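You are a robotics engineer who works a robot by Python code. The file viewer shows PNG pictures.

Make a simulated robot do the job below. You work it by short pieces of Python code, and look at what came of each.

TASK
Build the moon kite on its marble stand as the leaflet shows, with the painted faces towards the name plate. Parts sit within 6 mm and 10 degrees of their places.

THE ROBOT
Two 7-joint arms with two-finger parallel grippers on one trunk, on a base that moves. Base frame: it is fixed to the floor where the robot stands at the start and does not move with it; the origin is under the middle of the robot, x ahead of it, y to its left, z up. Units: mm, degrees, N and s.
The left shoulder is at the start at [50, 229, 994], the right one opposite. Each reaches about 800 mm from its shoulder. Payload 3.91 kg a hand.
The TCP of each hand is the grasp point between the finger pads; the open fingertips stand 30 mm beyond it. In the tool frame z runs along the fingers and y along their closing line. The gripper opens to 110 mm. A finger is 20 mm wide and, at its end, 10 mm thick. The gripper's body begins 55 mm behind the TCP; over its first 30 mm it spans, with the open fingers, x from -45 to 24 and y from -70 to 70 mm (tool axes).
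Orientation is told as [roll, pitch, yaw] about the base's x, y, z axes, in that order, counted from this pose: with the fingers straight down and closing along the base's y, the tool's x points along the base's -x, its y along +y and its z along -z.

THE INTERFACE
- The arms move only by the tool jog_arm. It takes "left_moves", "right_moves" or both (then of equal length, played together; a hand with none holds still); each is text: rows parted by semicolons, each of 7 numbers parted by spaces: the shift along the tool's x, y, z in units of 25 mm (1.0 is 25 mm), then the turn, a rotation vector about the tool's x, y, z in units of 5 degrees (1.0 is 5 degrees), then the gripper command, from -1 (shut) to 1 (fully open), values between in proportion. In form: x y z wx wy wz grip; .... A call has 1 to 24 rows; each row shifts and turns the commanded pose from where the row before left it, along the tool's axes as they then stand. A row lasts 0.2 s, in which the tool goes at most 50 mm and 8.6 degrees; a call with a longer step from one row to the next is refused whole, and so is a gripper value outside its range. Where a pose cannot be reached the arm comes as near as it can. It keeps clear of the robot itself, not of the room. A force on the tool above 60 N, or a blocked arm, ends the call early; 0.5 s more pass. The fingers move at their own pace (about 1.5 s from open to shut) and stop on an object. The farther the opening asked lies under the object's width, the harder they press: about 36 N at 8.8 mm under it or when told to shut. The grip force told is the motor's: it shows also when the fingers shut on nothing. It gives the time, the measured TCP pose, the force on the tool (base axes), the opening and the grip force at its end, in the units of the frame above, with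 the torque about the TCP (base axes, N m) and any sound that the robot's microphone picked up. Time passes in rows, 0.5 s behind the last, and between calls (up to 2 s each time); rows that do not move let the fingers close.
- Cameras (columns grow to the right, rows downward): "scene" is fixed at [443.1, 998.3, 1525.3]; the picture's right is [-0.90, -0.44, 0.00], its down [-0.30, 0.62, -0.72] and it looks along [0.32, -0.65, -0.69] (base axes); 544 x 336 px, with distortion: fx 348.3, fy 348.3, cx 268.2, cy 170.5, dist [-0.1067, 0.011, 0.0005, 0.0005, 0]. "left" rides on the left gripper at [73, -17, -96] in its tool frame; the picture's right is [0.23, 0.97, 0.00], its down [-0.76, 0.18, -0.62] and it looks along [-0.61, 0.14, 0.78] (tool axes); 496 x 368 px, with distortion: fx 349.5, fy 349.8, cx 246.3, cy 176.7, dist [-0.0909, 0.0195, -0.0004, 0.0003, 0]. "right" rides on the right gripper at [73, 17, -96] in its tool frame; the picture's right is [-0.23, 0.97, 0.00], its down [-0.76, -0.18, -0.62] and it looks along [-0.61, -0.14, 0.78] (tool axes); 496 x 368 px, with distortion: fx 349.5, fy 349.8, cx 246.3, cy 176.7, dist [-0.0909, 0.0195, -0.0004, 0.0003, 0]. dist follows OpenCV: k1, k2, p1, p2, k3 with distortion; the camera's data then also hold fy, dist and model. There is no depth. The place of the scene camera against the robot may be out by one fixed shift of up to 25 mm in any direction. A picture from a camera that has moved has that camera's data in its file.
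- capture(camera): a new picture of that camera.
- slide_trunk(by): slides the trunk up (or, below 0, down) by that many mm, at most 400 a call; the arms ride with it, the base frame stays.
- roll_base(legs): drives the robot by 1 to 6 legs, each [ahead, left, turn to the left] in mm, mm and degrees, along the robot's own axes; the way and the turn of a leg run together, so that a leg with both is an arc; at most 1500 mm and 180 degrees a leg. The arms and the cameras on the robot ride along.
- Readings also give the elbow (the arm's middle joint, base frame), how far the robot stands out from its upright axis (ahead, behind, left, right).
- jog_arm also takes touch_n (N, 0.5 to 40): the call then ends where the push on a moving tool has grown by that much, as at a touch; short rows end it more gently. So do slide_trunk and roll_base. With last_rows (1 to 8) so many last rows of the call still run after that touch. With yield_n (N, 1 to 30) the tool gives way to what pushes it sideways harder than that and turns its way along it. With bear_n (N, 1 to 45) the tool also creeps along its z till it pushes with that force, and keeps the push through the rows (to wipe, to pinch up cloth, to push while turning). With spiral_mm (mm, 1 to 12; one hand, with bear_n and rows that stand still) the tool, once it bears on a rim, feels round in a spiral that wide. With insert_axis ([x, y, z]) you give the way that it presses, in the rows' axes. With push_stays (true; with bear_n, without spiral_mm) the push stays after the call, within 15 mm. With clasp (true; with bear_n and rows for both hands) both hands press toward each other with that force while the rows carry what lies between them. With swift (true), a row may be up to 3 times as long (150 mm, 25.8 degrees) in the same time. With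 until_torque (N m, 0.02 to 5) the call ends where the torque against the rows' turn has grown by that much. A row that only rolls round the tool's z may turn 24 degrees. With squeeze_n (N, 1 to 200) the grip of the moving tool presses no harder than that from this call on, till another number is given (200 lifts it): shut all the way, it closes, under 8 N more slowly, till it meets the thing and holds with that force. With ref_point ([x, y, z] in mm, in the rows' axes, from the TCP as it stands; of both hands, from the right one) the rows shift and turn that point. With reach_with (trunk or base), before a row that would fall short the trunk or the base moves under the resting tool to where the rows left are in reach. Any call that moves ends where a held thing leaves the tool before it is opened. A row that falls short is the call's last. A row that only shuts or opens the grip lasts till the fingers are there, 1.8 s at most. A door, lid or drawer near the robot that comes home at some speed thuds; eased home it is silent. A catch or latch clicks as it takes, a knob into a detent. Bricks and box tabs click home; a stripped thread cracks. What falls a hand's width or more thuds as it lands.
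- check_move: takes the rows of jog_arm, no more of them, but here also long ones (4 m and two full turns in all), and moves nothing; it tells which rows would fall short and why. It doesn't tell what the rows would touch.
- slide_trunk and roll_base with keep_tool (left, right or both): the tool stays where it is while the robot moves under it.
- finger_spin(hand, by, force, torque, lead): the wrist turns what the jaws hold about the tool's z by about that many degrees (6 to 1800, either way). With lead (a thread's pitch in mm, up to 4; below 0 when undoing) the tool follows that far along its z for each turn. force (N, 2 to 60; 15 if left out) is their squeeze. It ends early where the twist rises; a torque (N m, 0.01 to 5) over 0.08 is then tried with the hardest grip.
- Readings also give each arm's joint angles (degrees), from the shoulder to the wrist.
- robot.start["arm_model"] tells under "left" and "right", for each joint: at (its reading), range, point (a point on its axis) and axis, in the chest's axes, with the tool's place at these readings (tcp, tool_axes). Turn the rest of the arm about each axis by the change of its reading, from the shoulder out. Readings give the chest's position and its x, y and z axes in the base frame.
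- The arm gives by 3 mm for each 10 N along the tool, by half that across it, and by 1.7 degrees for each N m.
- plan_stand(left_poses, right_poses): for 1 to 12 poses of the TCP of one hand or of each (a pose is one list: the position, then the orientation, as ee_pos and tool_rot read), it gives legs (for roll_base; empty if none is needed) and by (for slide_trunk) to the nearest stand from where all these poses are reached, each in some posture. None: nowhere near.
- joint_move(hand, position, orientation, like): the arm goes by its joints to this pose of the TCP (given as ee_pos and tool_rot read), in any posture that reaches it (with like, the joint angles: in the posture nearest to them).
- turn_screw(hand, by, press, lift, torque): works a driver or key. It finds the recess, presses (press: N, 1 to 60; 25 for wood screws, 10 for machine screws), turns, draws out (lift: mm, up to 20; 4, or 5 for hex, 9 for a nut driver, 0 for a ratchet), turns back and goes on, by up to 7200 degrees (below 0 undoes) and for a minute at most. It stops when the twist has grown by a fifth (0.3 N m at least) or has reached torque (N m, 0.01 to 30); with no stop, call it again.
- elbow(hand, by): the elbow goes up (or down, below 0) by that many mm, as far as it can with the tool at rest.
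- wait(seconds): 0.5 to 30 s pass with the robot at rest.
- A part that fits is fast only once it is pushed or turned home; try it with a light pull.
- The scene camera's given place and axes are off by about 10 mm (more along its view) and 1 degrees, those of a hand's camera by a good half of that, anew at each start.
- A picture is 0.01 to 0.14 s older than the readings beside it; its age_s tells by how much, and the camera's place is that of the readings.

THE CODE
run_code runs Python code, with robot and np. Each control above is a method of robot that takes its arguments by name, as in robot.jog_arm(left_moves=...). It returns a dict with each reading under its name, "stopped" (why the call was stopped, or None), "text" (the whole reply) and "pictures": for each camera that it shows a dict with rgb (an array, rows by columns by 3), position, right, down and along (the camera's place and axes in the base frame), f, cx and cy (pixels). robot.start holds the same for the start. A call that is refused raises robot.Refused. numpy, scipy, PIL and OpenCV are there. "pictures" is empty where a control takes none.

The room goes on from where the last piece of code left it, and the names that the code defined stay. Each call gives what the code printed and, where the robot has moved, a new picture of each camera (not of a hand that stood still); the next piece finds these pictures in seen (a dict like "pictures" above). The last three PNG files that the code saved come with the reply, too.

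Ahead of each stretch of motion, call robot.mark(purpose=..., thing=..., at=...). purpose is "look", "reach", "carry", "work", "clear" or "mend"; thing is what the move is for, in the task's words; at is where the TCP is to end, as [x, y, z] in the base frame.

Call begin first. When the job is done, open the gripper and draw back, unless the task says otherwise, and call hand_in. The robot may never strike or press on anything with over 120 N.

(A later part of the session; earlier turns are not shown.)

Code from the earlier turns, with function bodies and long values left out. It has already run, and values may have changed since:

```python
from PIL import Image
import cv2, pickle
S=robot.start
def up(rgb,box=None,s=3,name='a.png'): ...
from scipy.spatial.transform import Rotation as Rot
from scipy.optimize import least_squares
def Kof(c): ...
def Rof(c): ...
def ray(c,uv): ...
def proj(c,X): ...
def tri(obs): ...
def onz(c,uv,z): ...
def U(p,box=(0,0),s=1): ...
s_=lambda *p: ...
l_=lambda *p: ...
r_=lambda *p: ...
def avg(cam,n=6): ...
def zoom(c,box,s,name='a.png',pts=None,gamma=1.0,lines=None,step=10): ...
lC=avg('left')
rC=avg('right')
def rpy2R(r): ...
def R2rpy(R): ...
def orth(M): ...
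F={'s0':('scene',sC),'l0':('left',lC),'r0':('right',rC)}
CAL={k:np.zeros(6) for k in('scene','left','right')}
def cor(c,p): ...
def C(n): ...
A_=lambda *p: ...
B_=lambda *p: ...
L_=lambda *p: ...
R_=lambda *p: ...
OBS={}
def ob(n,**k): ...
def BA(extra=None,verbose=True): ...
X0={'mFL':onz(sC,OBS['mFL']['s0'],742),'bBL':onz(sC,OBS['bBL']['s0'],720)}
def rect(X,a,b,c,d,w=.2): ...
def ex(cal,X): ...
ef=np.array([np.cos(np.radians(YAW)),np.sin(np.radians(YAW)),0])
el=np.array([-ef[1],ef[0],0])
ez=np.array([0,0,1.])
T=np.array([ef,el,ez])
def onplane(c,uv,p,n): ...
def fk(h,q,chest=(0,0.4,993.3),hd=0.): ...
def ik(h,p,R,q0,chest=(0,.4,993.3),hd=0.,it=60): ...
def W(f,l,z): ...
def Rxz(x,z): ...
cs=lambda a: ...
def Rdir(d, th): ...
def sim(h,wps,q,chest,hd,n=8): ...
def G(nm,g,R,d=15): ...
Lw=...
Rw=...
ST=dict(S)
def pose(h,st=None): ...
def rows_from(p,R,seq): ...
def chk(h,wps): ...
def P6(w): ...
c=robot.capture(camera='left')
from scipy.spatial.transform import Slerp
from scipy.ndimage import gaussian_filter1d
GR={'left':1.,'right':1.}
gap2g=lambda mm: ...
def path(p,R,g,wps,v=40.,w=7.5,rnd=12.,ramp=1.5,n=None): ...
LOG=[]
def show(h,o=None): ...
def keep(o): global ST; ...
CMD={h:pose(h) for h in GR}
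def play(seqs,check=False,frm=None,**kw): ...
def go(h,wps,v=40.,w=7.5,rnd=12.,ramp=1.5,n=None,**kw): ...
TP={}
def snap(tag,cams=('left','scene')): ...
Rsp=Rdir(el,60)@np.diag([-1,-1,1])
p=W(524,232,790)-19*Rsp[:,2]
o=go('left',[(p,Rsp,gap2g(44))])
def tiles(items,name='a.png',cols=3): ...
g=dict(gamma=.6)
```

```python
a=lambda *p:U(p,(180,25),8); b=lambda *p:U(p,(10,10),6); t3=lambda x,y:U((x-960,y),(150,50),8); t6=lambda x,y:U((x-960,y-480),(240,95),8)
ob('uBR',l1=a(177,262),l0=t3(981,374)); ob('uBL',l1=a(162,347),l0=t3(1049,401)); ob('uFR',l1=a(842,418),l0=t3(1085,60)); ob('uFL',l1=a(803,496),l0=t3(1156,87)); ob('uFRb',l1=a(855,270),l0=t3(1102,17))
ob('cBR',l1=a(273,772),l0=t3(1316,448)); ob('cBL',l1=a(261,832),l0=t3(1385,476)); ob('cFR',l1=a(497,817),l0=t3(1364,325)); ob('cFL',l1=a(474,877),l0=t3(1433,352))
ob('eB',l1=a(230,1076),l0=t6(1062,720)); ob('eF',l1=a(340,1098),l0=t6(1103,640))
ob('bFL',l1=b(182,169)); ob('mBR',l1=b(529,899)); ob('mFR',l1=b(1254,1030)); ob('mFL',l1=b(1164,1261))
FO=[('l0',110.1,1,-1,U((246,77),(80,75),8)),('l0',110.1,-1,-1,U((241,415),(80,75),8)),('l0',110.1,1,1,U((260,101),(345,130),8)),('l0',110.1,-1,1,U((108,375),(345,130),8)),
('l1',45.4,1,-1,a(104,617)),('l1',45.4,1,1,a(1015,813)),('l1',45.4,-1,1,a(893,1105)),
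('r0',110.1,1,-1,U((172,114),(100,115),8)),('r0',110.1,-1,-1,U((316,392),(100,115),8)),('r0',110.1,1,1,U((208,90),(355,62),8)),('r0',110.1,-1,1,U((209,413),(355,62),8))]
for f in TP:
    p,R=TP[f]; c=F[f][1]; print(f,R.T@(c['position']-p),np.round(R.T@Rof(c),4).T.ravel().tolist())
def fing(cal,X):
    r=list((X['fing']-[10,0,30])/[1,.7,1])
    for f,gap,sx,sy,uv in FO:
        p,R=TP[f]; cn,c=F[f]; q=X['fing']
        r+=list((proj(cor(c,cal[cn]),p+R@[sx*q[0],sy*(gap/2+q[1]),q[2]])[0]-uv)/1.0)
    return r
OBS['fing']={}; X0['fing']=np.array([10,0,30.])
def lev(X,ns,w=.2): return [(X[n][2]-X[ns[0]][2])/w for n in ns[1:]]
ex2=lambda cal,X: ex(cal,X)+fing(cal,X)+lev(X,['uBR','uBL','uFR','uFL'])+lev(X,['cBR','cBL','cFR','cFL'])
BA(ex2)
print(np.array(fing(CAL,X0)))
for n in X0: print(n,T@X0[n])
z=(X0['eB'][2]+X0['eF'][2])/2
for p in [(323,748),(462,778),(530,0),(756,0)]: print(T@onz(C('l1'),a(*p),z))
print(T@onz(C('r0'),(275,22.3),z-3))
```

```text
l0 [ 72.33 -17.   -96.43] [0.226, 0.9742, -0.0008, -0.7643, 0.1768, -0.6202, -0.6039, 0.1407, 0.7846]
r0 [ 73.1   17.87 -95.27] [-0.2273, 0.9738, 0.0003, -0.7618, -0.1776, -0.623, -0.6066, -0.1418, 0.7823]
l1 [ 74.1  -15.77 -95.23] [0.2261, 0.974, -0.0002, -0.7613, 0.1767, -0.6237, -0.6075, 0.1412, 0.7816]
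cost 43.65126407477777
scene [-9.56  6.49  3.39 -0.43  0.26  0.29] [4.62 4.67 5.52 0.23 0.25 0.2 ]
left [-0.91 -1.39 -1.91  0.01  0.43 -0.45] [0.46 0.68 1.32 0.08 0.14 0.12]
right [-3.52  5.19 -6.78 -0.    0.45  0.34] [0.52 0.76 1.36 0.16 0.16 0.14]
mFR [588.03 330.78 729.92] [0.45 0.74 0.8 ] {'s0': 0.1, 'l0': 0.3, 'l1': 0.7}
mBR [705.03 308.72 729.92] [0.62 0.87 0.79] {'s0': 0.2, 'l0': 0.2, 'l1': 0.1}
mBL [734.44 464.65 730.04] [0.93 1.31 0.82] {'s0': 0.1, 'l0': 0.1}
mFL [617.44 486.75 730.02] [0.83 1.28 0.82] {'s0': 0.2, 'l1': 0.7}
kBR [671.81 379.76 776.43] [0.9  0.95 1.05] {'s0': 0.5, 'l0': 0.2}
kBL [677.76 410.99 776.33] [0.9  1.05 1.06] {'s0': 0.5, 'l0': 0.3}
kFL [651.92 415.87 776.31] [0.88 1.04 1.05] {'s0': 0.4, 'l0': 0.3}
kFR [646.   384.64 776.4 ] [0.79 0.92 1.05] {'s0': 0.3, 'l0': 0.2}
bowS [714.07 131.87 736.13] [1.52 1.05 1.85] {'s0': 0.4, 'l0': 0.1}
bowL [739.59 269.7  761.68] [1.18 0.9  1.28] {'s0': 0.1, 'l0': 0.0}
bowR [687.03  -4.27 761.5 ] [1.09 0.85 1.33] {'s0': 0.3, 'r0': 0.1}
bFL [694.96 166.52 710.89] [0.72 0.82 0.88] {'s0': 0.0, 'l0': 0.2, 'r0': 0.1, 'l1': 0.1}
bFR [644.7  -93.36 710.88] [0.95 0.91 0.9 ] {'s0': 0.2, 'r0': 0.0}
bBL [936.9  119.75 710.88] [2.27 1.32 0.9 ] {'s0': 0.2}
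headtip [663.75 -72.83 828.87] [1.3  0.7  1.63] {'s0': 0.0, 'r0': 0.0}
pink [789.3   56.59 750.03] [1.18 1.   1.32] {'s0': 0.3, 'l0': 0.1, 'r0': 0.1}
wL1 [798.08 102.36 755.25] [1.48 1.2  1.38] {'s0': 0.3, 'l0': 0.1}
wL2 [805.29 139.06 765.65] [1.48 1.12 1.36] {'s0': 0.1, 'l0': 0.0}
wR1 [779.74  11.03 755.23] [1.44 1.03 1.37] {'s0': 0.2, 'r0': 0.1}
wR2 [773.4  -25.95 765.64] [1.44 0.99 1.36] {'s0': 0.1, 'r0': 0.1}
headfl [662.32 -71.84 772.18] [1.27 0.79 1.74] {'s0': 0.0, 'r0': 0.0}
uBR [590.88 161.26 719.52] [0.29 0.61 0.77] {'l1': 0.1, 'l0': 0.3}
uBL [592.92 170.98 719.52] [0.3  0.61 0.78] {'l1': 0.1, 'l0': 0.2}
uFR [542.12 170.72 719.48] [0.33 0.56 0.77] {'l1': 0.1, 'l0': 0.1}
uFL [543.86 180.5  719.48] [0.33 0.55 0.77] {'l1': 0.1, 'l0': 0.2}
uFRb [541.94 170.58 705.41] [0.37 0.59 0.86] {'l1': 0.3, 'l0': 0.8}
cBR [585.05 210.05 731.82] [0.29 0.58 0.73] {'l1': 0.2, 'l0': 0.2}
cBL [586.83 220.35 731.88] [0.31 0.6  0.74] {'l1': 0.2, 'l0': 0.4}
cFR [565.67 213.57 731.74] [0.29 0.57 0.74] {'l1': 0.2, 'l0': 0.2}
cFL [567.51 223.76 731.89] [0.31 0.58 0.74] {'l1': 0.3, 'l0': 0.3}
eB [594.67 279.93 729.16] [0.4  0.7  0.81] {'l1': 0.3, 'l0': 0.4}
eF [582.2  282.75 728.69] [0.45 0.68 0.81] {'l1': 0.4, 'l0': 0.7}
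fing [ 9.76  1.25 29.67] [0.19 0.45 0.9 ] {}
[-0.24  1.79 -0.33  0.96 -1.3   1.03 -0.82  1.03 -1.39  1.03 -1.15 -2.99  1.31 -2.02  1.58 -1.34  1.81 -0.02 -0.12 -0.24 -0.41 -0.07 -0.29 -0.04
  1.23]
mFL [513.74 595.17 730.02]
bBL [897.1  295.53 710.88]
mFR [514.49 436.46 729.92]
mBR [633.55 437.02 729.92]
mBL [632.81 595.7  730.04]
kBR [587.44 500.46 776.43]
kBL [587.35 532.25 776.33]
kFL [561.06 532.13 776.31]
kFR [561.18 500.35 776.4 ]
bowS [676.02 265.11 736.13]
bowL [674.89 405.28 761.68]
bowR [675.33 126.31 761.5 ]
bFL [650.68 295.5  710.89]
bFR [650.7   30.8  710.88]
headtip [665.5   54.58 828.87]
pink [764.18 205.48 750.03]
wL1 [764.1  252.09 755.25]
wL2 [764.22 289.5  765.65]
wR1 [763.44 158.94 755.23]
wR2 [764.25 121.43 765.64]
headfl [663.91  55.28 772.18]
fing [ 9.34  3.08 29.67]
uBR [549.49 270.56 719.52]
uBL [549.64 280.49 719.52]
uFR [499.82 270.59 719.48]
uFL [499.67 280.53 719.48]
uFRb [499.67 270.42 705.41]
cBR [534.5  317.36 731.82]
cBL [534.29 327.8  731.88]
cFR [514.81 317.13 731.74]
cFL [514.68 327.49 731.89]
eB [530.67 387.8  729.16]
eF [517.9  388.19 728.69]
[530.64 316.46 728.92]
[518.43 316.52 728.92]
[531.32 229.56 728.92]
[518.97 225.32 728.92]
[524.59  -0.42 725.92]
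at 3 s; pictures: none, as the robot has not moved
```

```python
RTC={'left':orth(np.array([[0.2265,0.974,0],[-0.7627,0.1773,-0.6222],[-0.606,0.141,0.783]]).T),'right':orth(np.array([[-0.2265,0.974,0],[-0.7627,-0.1773,-0.6222],[-0.606,-0.141,0.783]]).T)}
PTC={'left':np.array([73,-17,-96.]),'right':np.array([73,17,-96.])}
def tpose(f):
    h,c=F[f]; R=orth(Rof(c))@RTC[h].T; return c['position']-R@PTC[h],R
EE=dict(TP)
for f in TP: TP[f]=tpose(f)
def snap(tag,cams=('left','scene')):
    for c in cams:
        f=c[0]+tag; F[f]=(c,avg(c,5))
        if c!='scene':
            EE[f]=pose(c); TP[f]=tpose(f)
            print(f,'cam-derived tcp',T@TP[f][0],R2rpy(TP[f][1]),'minus ee',T@(TP[f][0]-EE[f][0]),T@np.degrees(Rot.from_matrix(TP[f][1]@EE[f][1].T).as_rotvec()))
for f in TP: print(f,T@TP[f][0],R2rpy(TP[f][1]),T@EE[f][0],R2rpy(EE[f][1]))
BA(ex2,False); print(CAL,X0['fing'],np.array(fing(CAL,X0)))
for n in ['uFRb','uFR','cBR','cFR','eB','eF']: print(n,T@X0[n])
def mean_pose(f):
    return (TP[f][0]+EE[f][0])/2, orth(TP[f][1]+EE[f][1])
fc=(T@(X0['cBR']+X0['cFR'])/2)[0]; zc=X0['uFR'][2]+4.5
p=W(fc,238,zc)-18.5*Rsp[:,2]
st=mean_pose('l1')
seq=path(*st,GR['left'],[(p,Rsp,None)],v=20)
seq+=[(p,Rsp,GR['left']),(p,Rsp,-1),(p,Rsp,-1)]
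robot.mark(purpose='reach',thing='kite spine',at=list(map(float,p)))
o=play({'left':seq},frm={'left':st})
snap('2')
zoom(C('l2'),(0,0,496,300),3,'a.png',pts=proj(C('l2'),list(X0.values())),step=20)
```

```text
l0 [417.47 327.74 989.74] [ 0.01  0.05 -0.03] [417.05 327.69 989.5 ] [ 0.  -0.1  0. ]
r0 [ 493.56  -32.58 1032.25] [ 0.07 -0.06 -0.05] [ 493.72  -33.32 1032.9 ] [0.1 0.  0. ]
l1 [523.44 221.93 806.82] [  0.15 -30.12  79.38] [524.7  222.42 807.8 ] [  0.1 -30.   79.4]
{'scene': array([-9.42,  7.28,  5.75, -0.41,  0.28,  0.32]), 'left': array([-0.25, -1.35, -1.11,  0.09,  0.35, -0.44]), 'right': array([-2.88,  4.66, -5.38,  0.05,  0.47,  0.36])} [ 9.62  0.88 29.66] [-0.38  1.26 -0.34 -0.21  0.18  0.01  0.12 -0.38 -0.11 -0.14 -0.26  0.16 -0.15 -0.34 -0.04  0.4   0.03  0.08 -0.05 -0.32 -0.55 -0.06 -0.13 -0.05
  1.07]
uFRb [499.34 270.55 705.22]
uFR [499.49 270.74 719.26]
cBR [534.16 317.43 731.5 ]
cFR [514.5  317.22 731.41]
eB [530.43 387.77 728.73]
eF [517.68 388.18 728.26]
left t 5.6 stop None | T [523.74 227.43 737.  ] rot [0.0, -29.9, 79.0] F [0.85 0.37 1.3 ] M [-0.01 -0.    0.02] gap 10.9 36.2 q [88.6, 9.1, -105.5, 65.0, 74.3, -96.6, 135.8]
    {'left_mean force': [0.42, 0.0, 0.21], 'right_mean force': [0.15, -0.04, 0.05], "left joints allow a turn about the tool's z of": [300.0, -40.0]}
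    off aim [-0.59 -1.32 -2.78] [-0.1   0.   -0.05]
l2 cam-derived tcp [524.35 229.68 738.35] [ -0.01 -30.1   78.97] minus ee [0.61 2.25 1.35] [ 0.2  -0.01 -0.04]
at 6 s; pictures: scene, left, a.png
```

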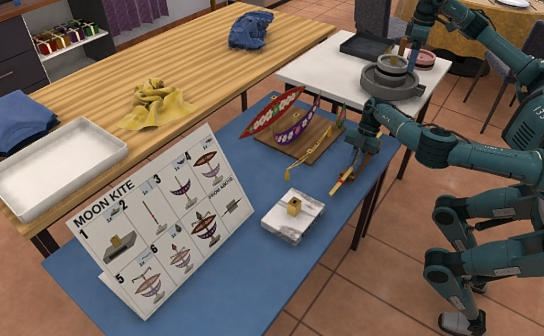

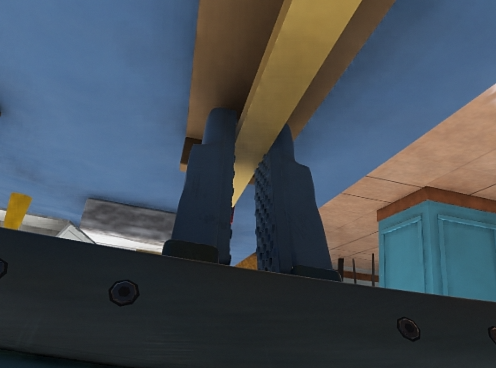

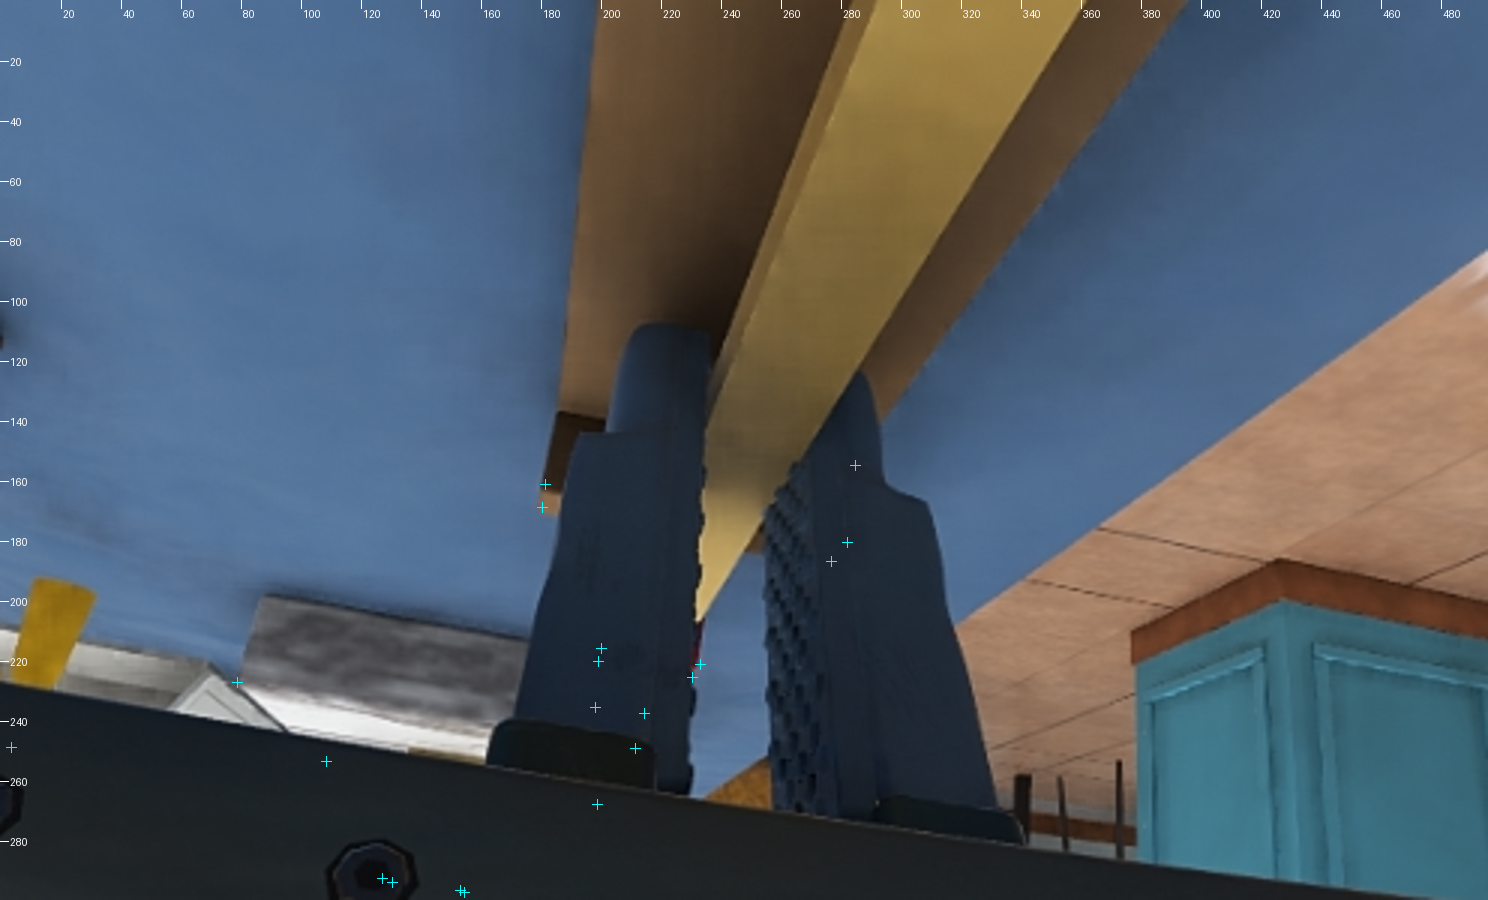

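```python
FD={}
def base_cam(f,d=None):
    h,c=F[f]
    if h=='scene': return c
    p,R=tool(f,d); k=dict(c); k['position']=p+R@PTC[h]; k['right'],k['down'],k['along']=(R@RTC[h]).T; return k
MP={}
def tool(f,d=None):
    if f not in MP: MP[f]=mean_pose(f)
    p,R=MP[f]; d=FD.get(f,np.zeros(6)) if d is None else d
    return p+d[:3],cv2.Rodrigues(np.radians(d[3:]))[0]@R
def C(n): return cor(base_cam(n),CAL[F[n][0]])
def fing(cal,X):
    q=X['fing']; r=list((q-[10,0,30])/[1,.7,1])
    for f,gap,sx,sy,uv in FO:
        p,R=TP[f]; cn,c=F[f]
        r+=list((proj(cor(c,cal[cn]),p+R@[sx*q[0],sy*(gap/2+q[1]),q[2]])[0]-uv)/.5)
    return r
def BA(extra=None,verbose=True,show_=None):
    names=[n for n in OBS if len(OBS[n])>=2 or n in X0]
    for n in names:
        if n not in X0: X0[n]=tri([(C(f),uv) for f,uv in OBS[n].items()])[0]
    cams=list(CAL); fs={f:[n for n in names if f in OBS[n]] for f in F}; fs={f:v for f,v in fs.items() if v}
    hf=[f for f in fs if F[f][0]!='scene']; o=18+6*len(hf)
    def un(v): return {c:v[6*i:6*i+6] for i,c in enumerate(cams)},{f:v[18+6*i:24+6*i] for i,f in enumerate(hf)},{n:v[o+3*i:o+3+3*i] for i,n in enumerate(names)}
    def res(v):
        cal,D,X=un(v); r=[]
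        for f,ns in fs.items():
            r+=list(((proj(cor(base_cam(f,D.get(f)),cal[F[f][0]]),[X[n] for n in ns])-[OBS[n][f] for n in ns])/0.3).ravel())
        for f in hf: r+=list(D[f]/[.6,.6,.6,.08,.08,.08])
        r+=list(cal['scene']/[10,10,14,.6,.6,.6])
        for c in('left','right'): r+=list(cal[c]/[3,3,4,.35,.35,.35])
        if extra: r+=list(extra(cal,X))
        return np.array(r)
    v=np.concatenate([CAL[c] for c in cams]+[FD.get(f,np.zeros(6)) for f in hf]+[X0[n] for n in names])
    s=least_squares(res,v,loss='soft_l1',f_scale=2,max_nfev=25,ftol=1e-5)
    cal,D,X=un(s.x); CAL.update(cal); X0.update(X); FD.update(D)
    sc_,sD,sX=un(np.sqrt(np.diag(np.linalg.pinv(s.jac.T@s.jac))))
    print('cost',s.cost,'dof',len(s.fun)-len(v))
    if verbose:
        for c in cams: print(c,cal[c],sc_[c])
        for f in hf: print(f,T@D[f][:3],T@D[f][3:],'| cam-mean',T@(TP[f][0]-MP[f][0]))
        for n in names:
            e={f:round(float(np.linalg.norm(proj(C(f),X[n])[0]-uv)),1) for f,uv in OBS[n].items()}
            if show_ is None or n in show_ or max(list(e.values())+[0])>.9: print(n,T@X[n],sX[n],e)
z3=lambda *p:U(p,(0,0),3)
zoom(C('l2'),(60,125,260,265),7,'a.png',gamma=.7)
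Rin=Rdir(ef,30)
st=mean_pose('l2')
tipW=W(524.3,390,723.8); topW=W(524.5,-.5,723.8)
tipT=st[1].T@(tipW-st[0]); topT=st[1].T@(topW-st[0]); print(tipT,topT)
hole=sum(X0[n] for n in('kBR','kBL','kFL','kFR'))/4
pa=hole-28*el+14*ez-Rin@tipT
Rm=Rot.from_rotvec(Rot.from_matrix(Rin@st[1].T).as_rotvec()*.75).as_matrix()@st[1]
seq=path(*st,-1,[(st[0]+70*ez,st[1],None,30),(pa-75*el+15*ez-10*ef,Rm),(pa,Rin)],w=7)
for p,R,_ in seq: print(T@p,T@(p+R@tipT),T@(p+R@topT))
play({'left':seq},check=True,frm={'left':st})
```

```text
[-132.88   -0.07   92.74] [ 205.3    -0.73 -102.51]
[524.04 228.55 747.58] [524.3  390.   733.71] [524.5   -0.5  733.71]
[524.04 228.55 777.3 ] [524.3  390.   763.42] [524.5   -0.5  763.42]
[524.26 230.12 805.09] [523.39 391.45 789.96] [526.59   0.98 792.99]
[526.01 242.44 819.62] [516.61 402.24 794.44] [542.53  13.57 821.99]
[528.01 256.64 831.84] [509.73 413.29 794.62] [559.68  30.24 851.83]
[530.02 270.84 844.06] [503.97 422.9  794.48] [575.33  49.18 882.42]
[532.03 285.04 856.27] [499.44 431.14 794.22] [589.27  70.31 913.49]
[534.04 299.24 868.49] [496.25 438.1  794.  ] [601.33  93.54 944.77]
[536.05 313.44 880.71] [494.47 443.88 794.02] [611.35 118.73 975.98]
[538.06 327.64 892.93] [494.16 448.61 794.46] [ 619.23  145.73 1006.85]
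[540.07 341.84 905.15] [495.34 452.43 795.47] [ 624.87  174.34 1037.09]
[542.08 356.04 917.36] [498.03 455.48 797.24] [ 628.23  204.36 1066.46]
[544.09 370.24 929.58] [502.22 457.93 799.9 ] [ 629.28  235.55 1094.68]
[546.1  384.44 941.8 ] [507.88 459.96 803.61] [ 628.03  267.67 1121.54]
[548.11 398.64 954.02] [514.96 461.73 808.48] [ 624.55  300.45 1146.82]
[550.15 413.21 964.38] [523.41 463.81 812.78] [ 618.93  333.99 1168.46]
[552.43 430.16 962.85] [533.34 468.37 806.54] [ 611.49  370.01 1176.28]
[554.74 447.49 959.39] [544.44 473.62 799.8 ] [ 602.17  406.26 1180.09]
[557.05 464.82 955.92] [556.55 479.34 794.53] [ 591.12  442.07 1181.71]
[559.36 482.15 952.46] [569.52 485.7  790.77] [ 578.52  477.16 1181.07]
[560.13 487.92 951.3 ] [574.   487.99 789.85] [ 574.01  488.66 1180.35]
21 rows every row is in reach
at 6 s; pictures: scene, a.png
```

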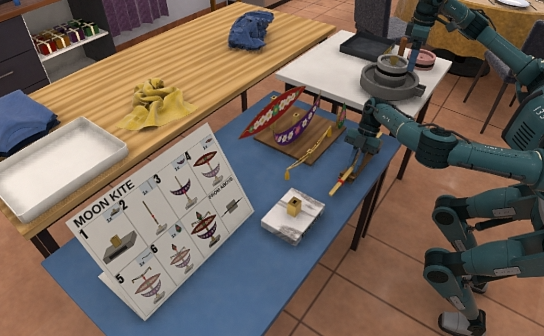

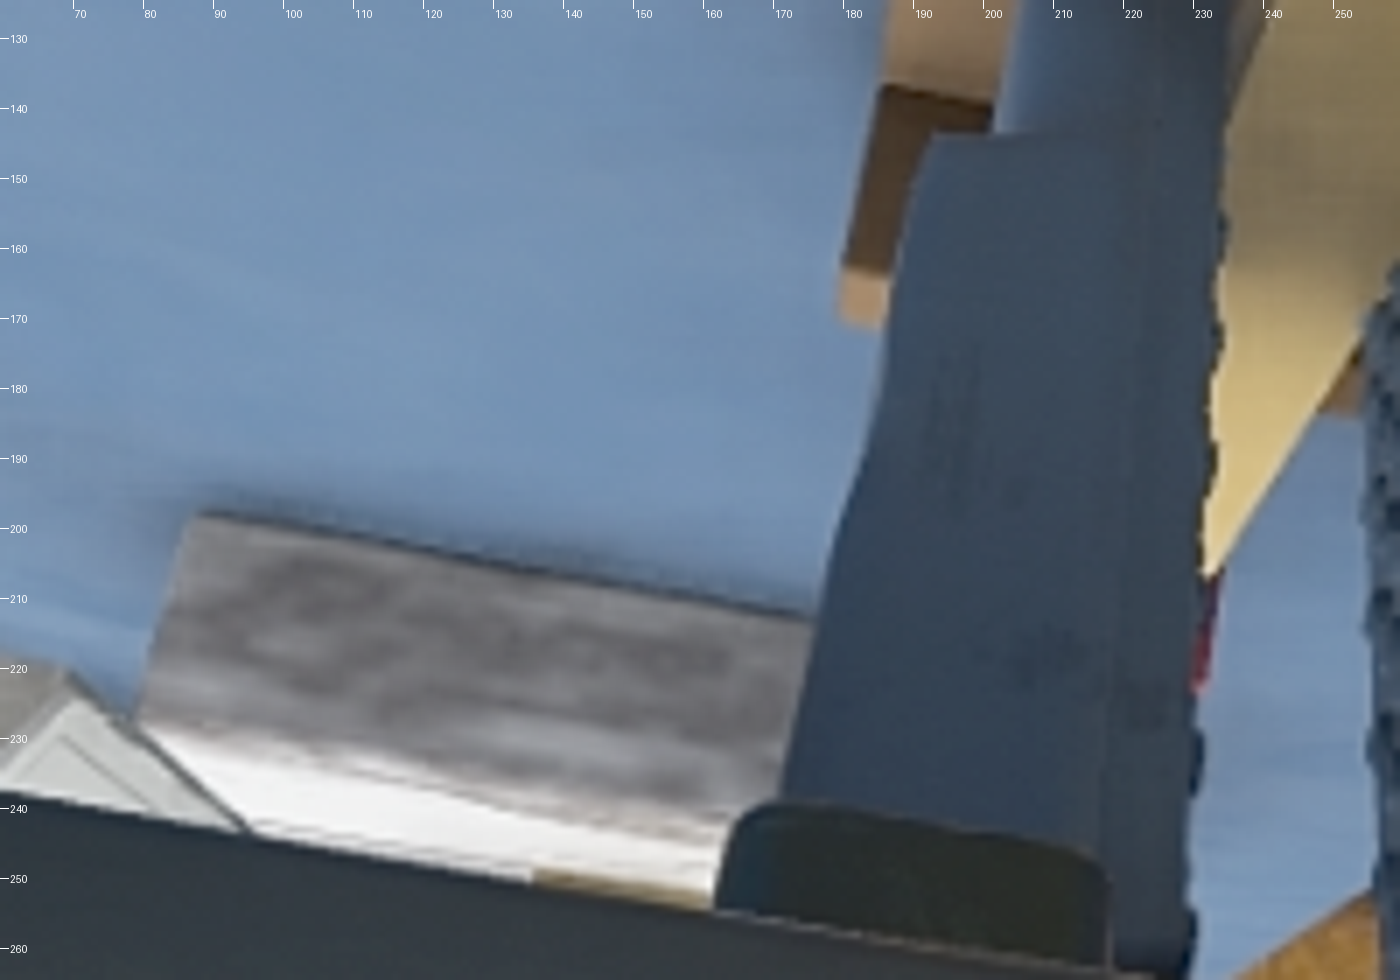

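```python
a=lambda *p:U(p,(60,125),7)
ob('uBR',l2=a(841,265)); ob('uBL',l2=a(836,320)); ob('mBR',l2=a(134,720))
ob('uBRb',l2=a(882,83),l1=U((212,110),(180,25),8)); ob('mBRb',l2=a(194,515),l1=U((572,750),(10,10),6))
robot.mark(purpose='carry',thing='kite spine',at=list(map(float,hole-44*ez-Rin@tipT)))
o=play({'left':seq},frm={'left':st})
print(o['left_elbow'],o['chest position'])
snap('3')
zoom(C('l3'),(0,0,496,300),3,'a.png',pts=proj(C('l3'),list(X0.values())),step=20)
zoom(C('s3'),(240,40,420,250),6,'b.png')
```

```text
left t 10.3 stop None | T [561.02 487.44 952.2 ] rot [0.4, 60.0, 169.0] F [-0.67  0.28  0.1 ] M [0.   0.05 0.02] gap 10.9 35.9 q [50.1, 32.6, -2.3, 87.1, 42.6, -77.0, 172.5]
    {"left joints allow a turn about the tool's z of": [360.0, -100.0]}
    off aim [ 0.89 -0.48  0.9 ] [-0.2  0.  -0.4]
[265.3, 395.3, 842.8] [-0.3, 0.3, 994.5]
l3 cam-derived tcp [560.01 488.64 950.63] [  0.25  59.89 168.88] minus ee [-1.02  1.2  -1.57] [0.08 0.11 0.01]
at 10 s; pictures: scene, left, a.png, b.png
```

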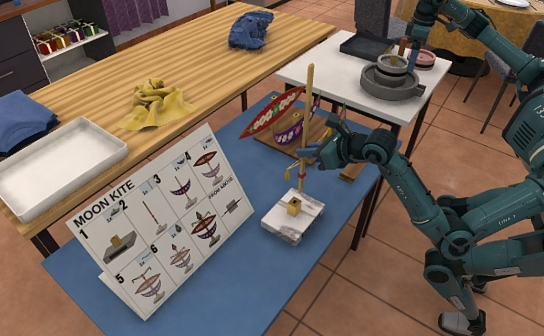

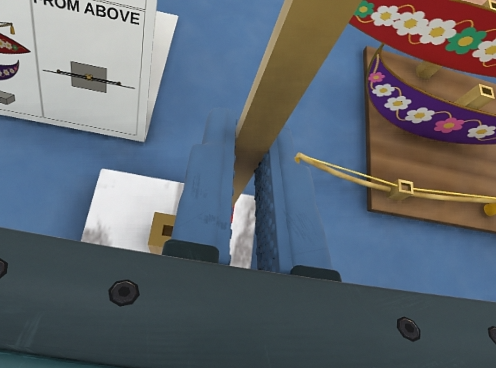

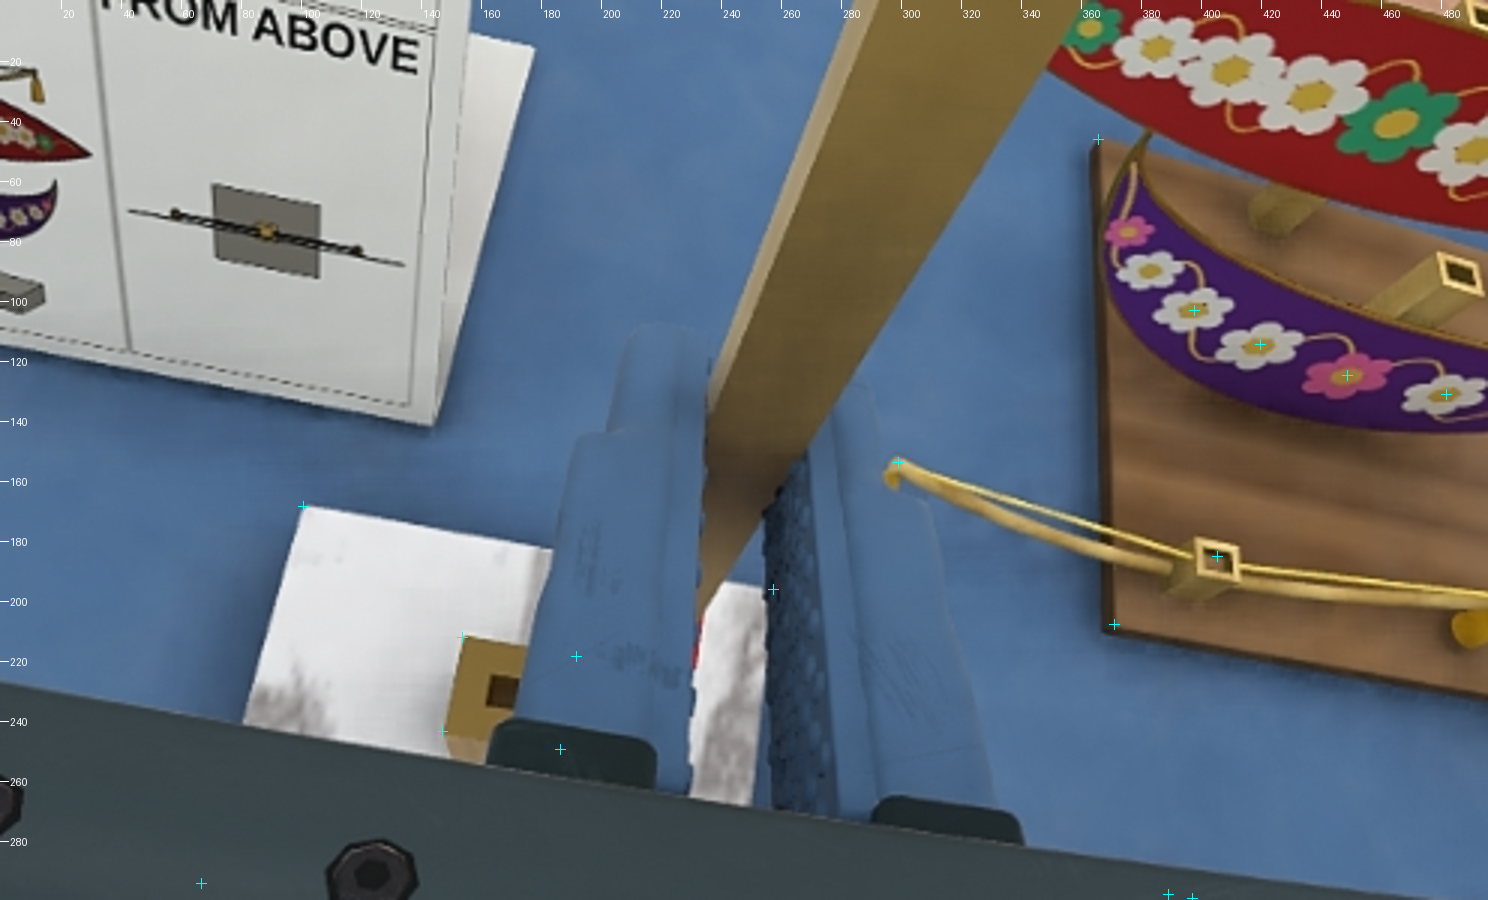

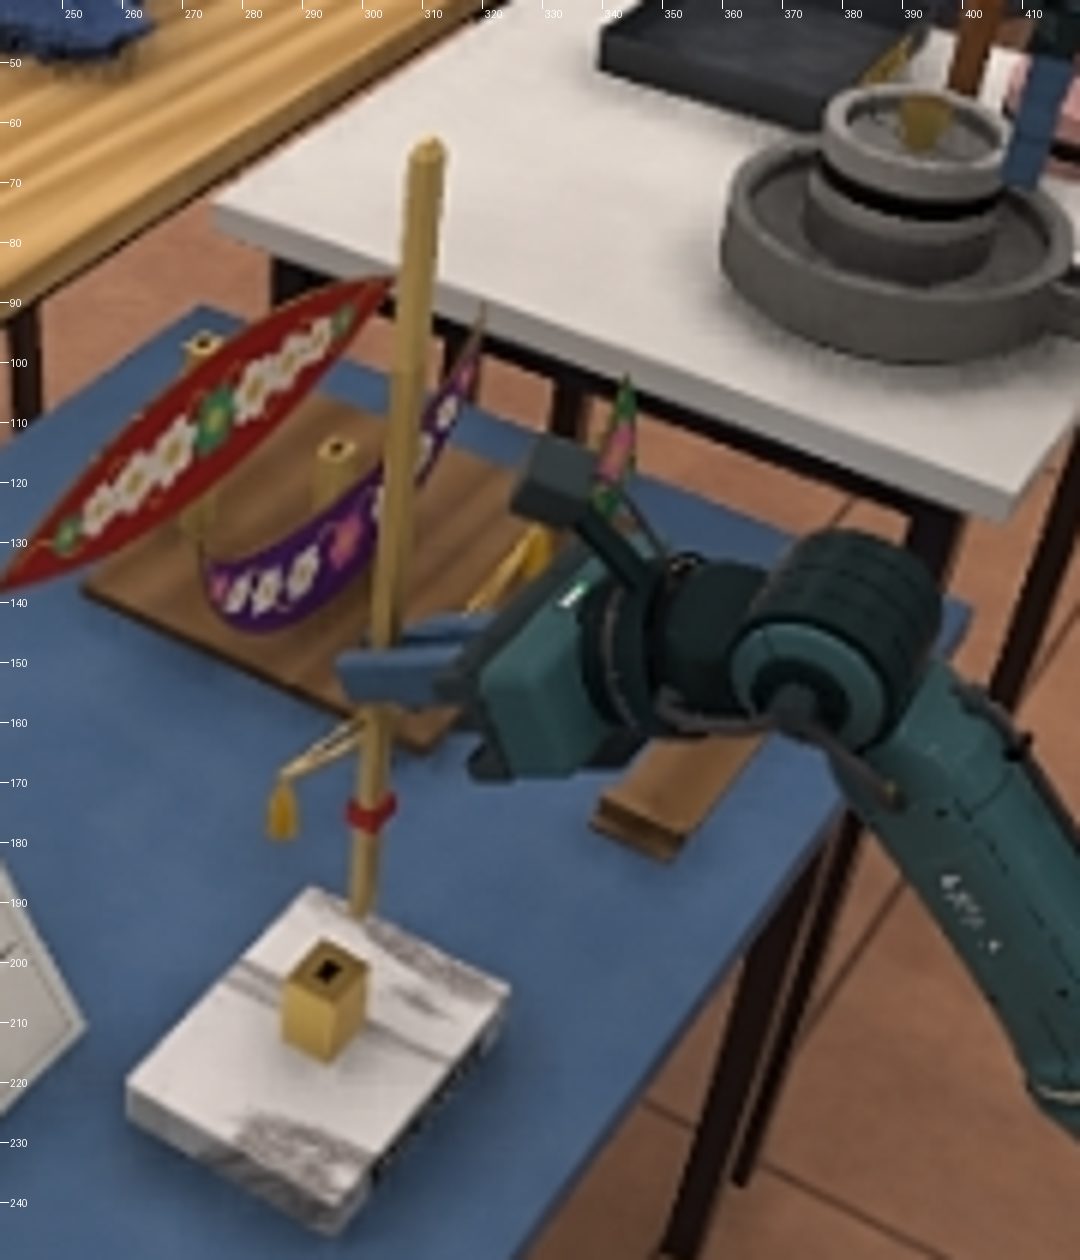

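```python
g=dict(gamma=.7)
tiles([(C('l3'),(90,160,190,260),7,g),(C('l3'),(200,160,300,260),7,g),(C('l2'),(200,160,300,260),7,g),(lC,(305,170,355,220+5),12,g)],'a.png',2)
zoom(C('l3'),(340,0,496,220),6,'b.png',gamma=.7)
def boxlines(c,lo,hi,p=np.zeros(3),R=T.T):
    L=[]
    for ax in range(3):
        for i in(0,1):
            for j in(0,1):
                A=np.zeros((2,3));o=[k for k in range(3) if k!=ax]
                A[:,o[0]]=(lo,hi)[i][o[0]];A[:,o[1]]=(lo,hi)[j][o[1]];A[:,ax]=lo[ax],hi[ax]
                L.append(proj(c,p+np.linspace(A[0],A[1],12)@R.T))
    return L
p,R=tool('l3'); tp=p+R@tipT
ln=boxlines(C('s3'),(-4,-6,0),(4,6,390),tp)+boxlines(C('s3'),(-7,-10,62.5),(7,10,72.5),tp)
tiles([(C('s3'),(275,160,320,220),12,dict(lines=ln)),(C('s3'),(275,160,320,220),12),(C('s3'),(285,55,330,115),12,dict(lines=ln))],'c.png')
```

```text
at 10 s; pictures: a.png, b.png, c.png
```

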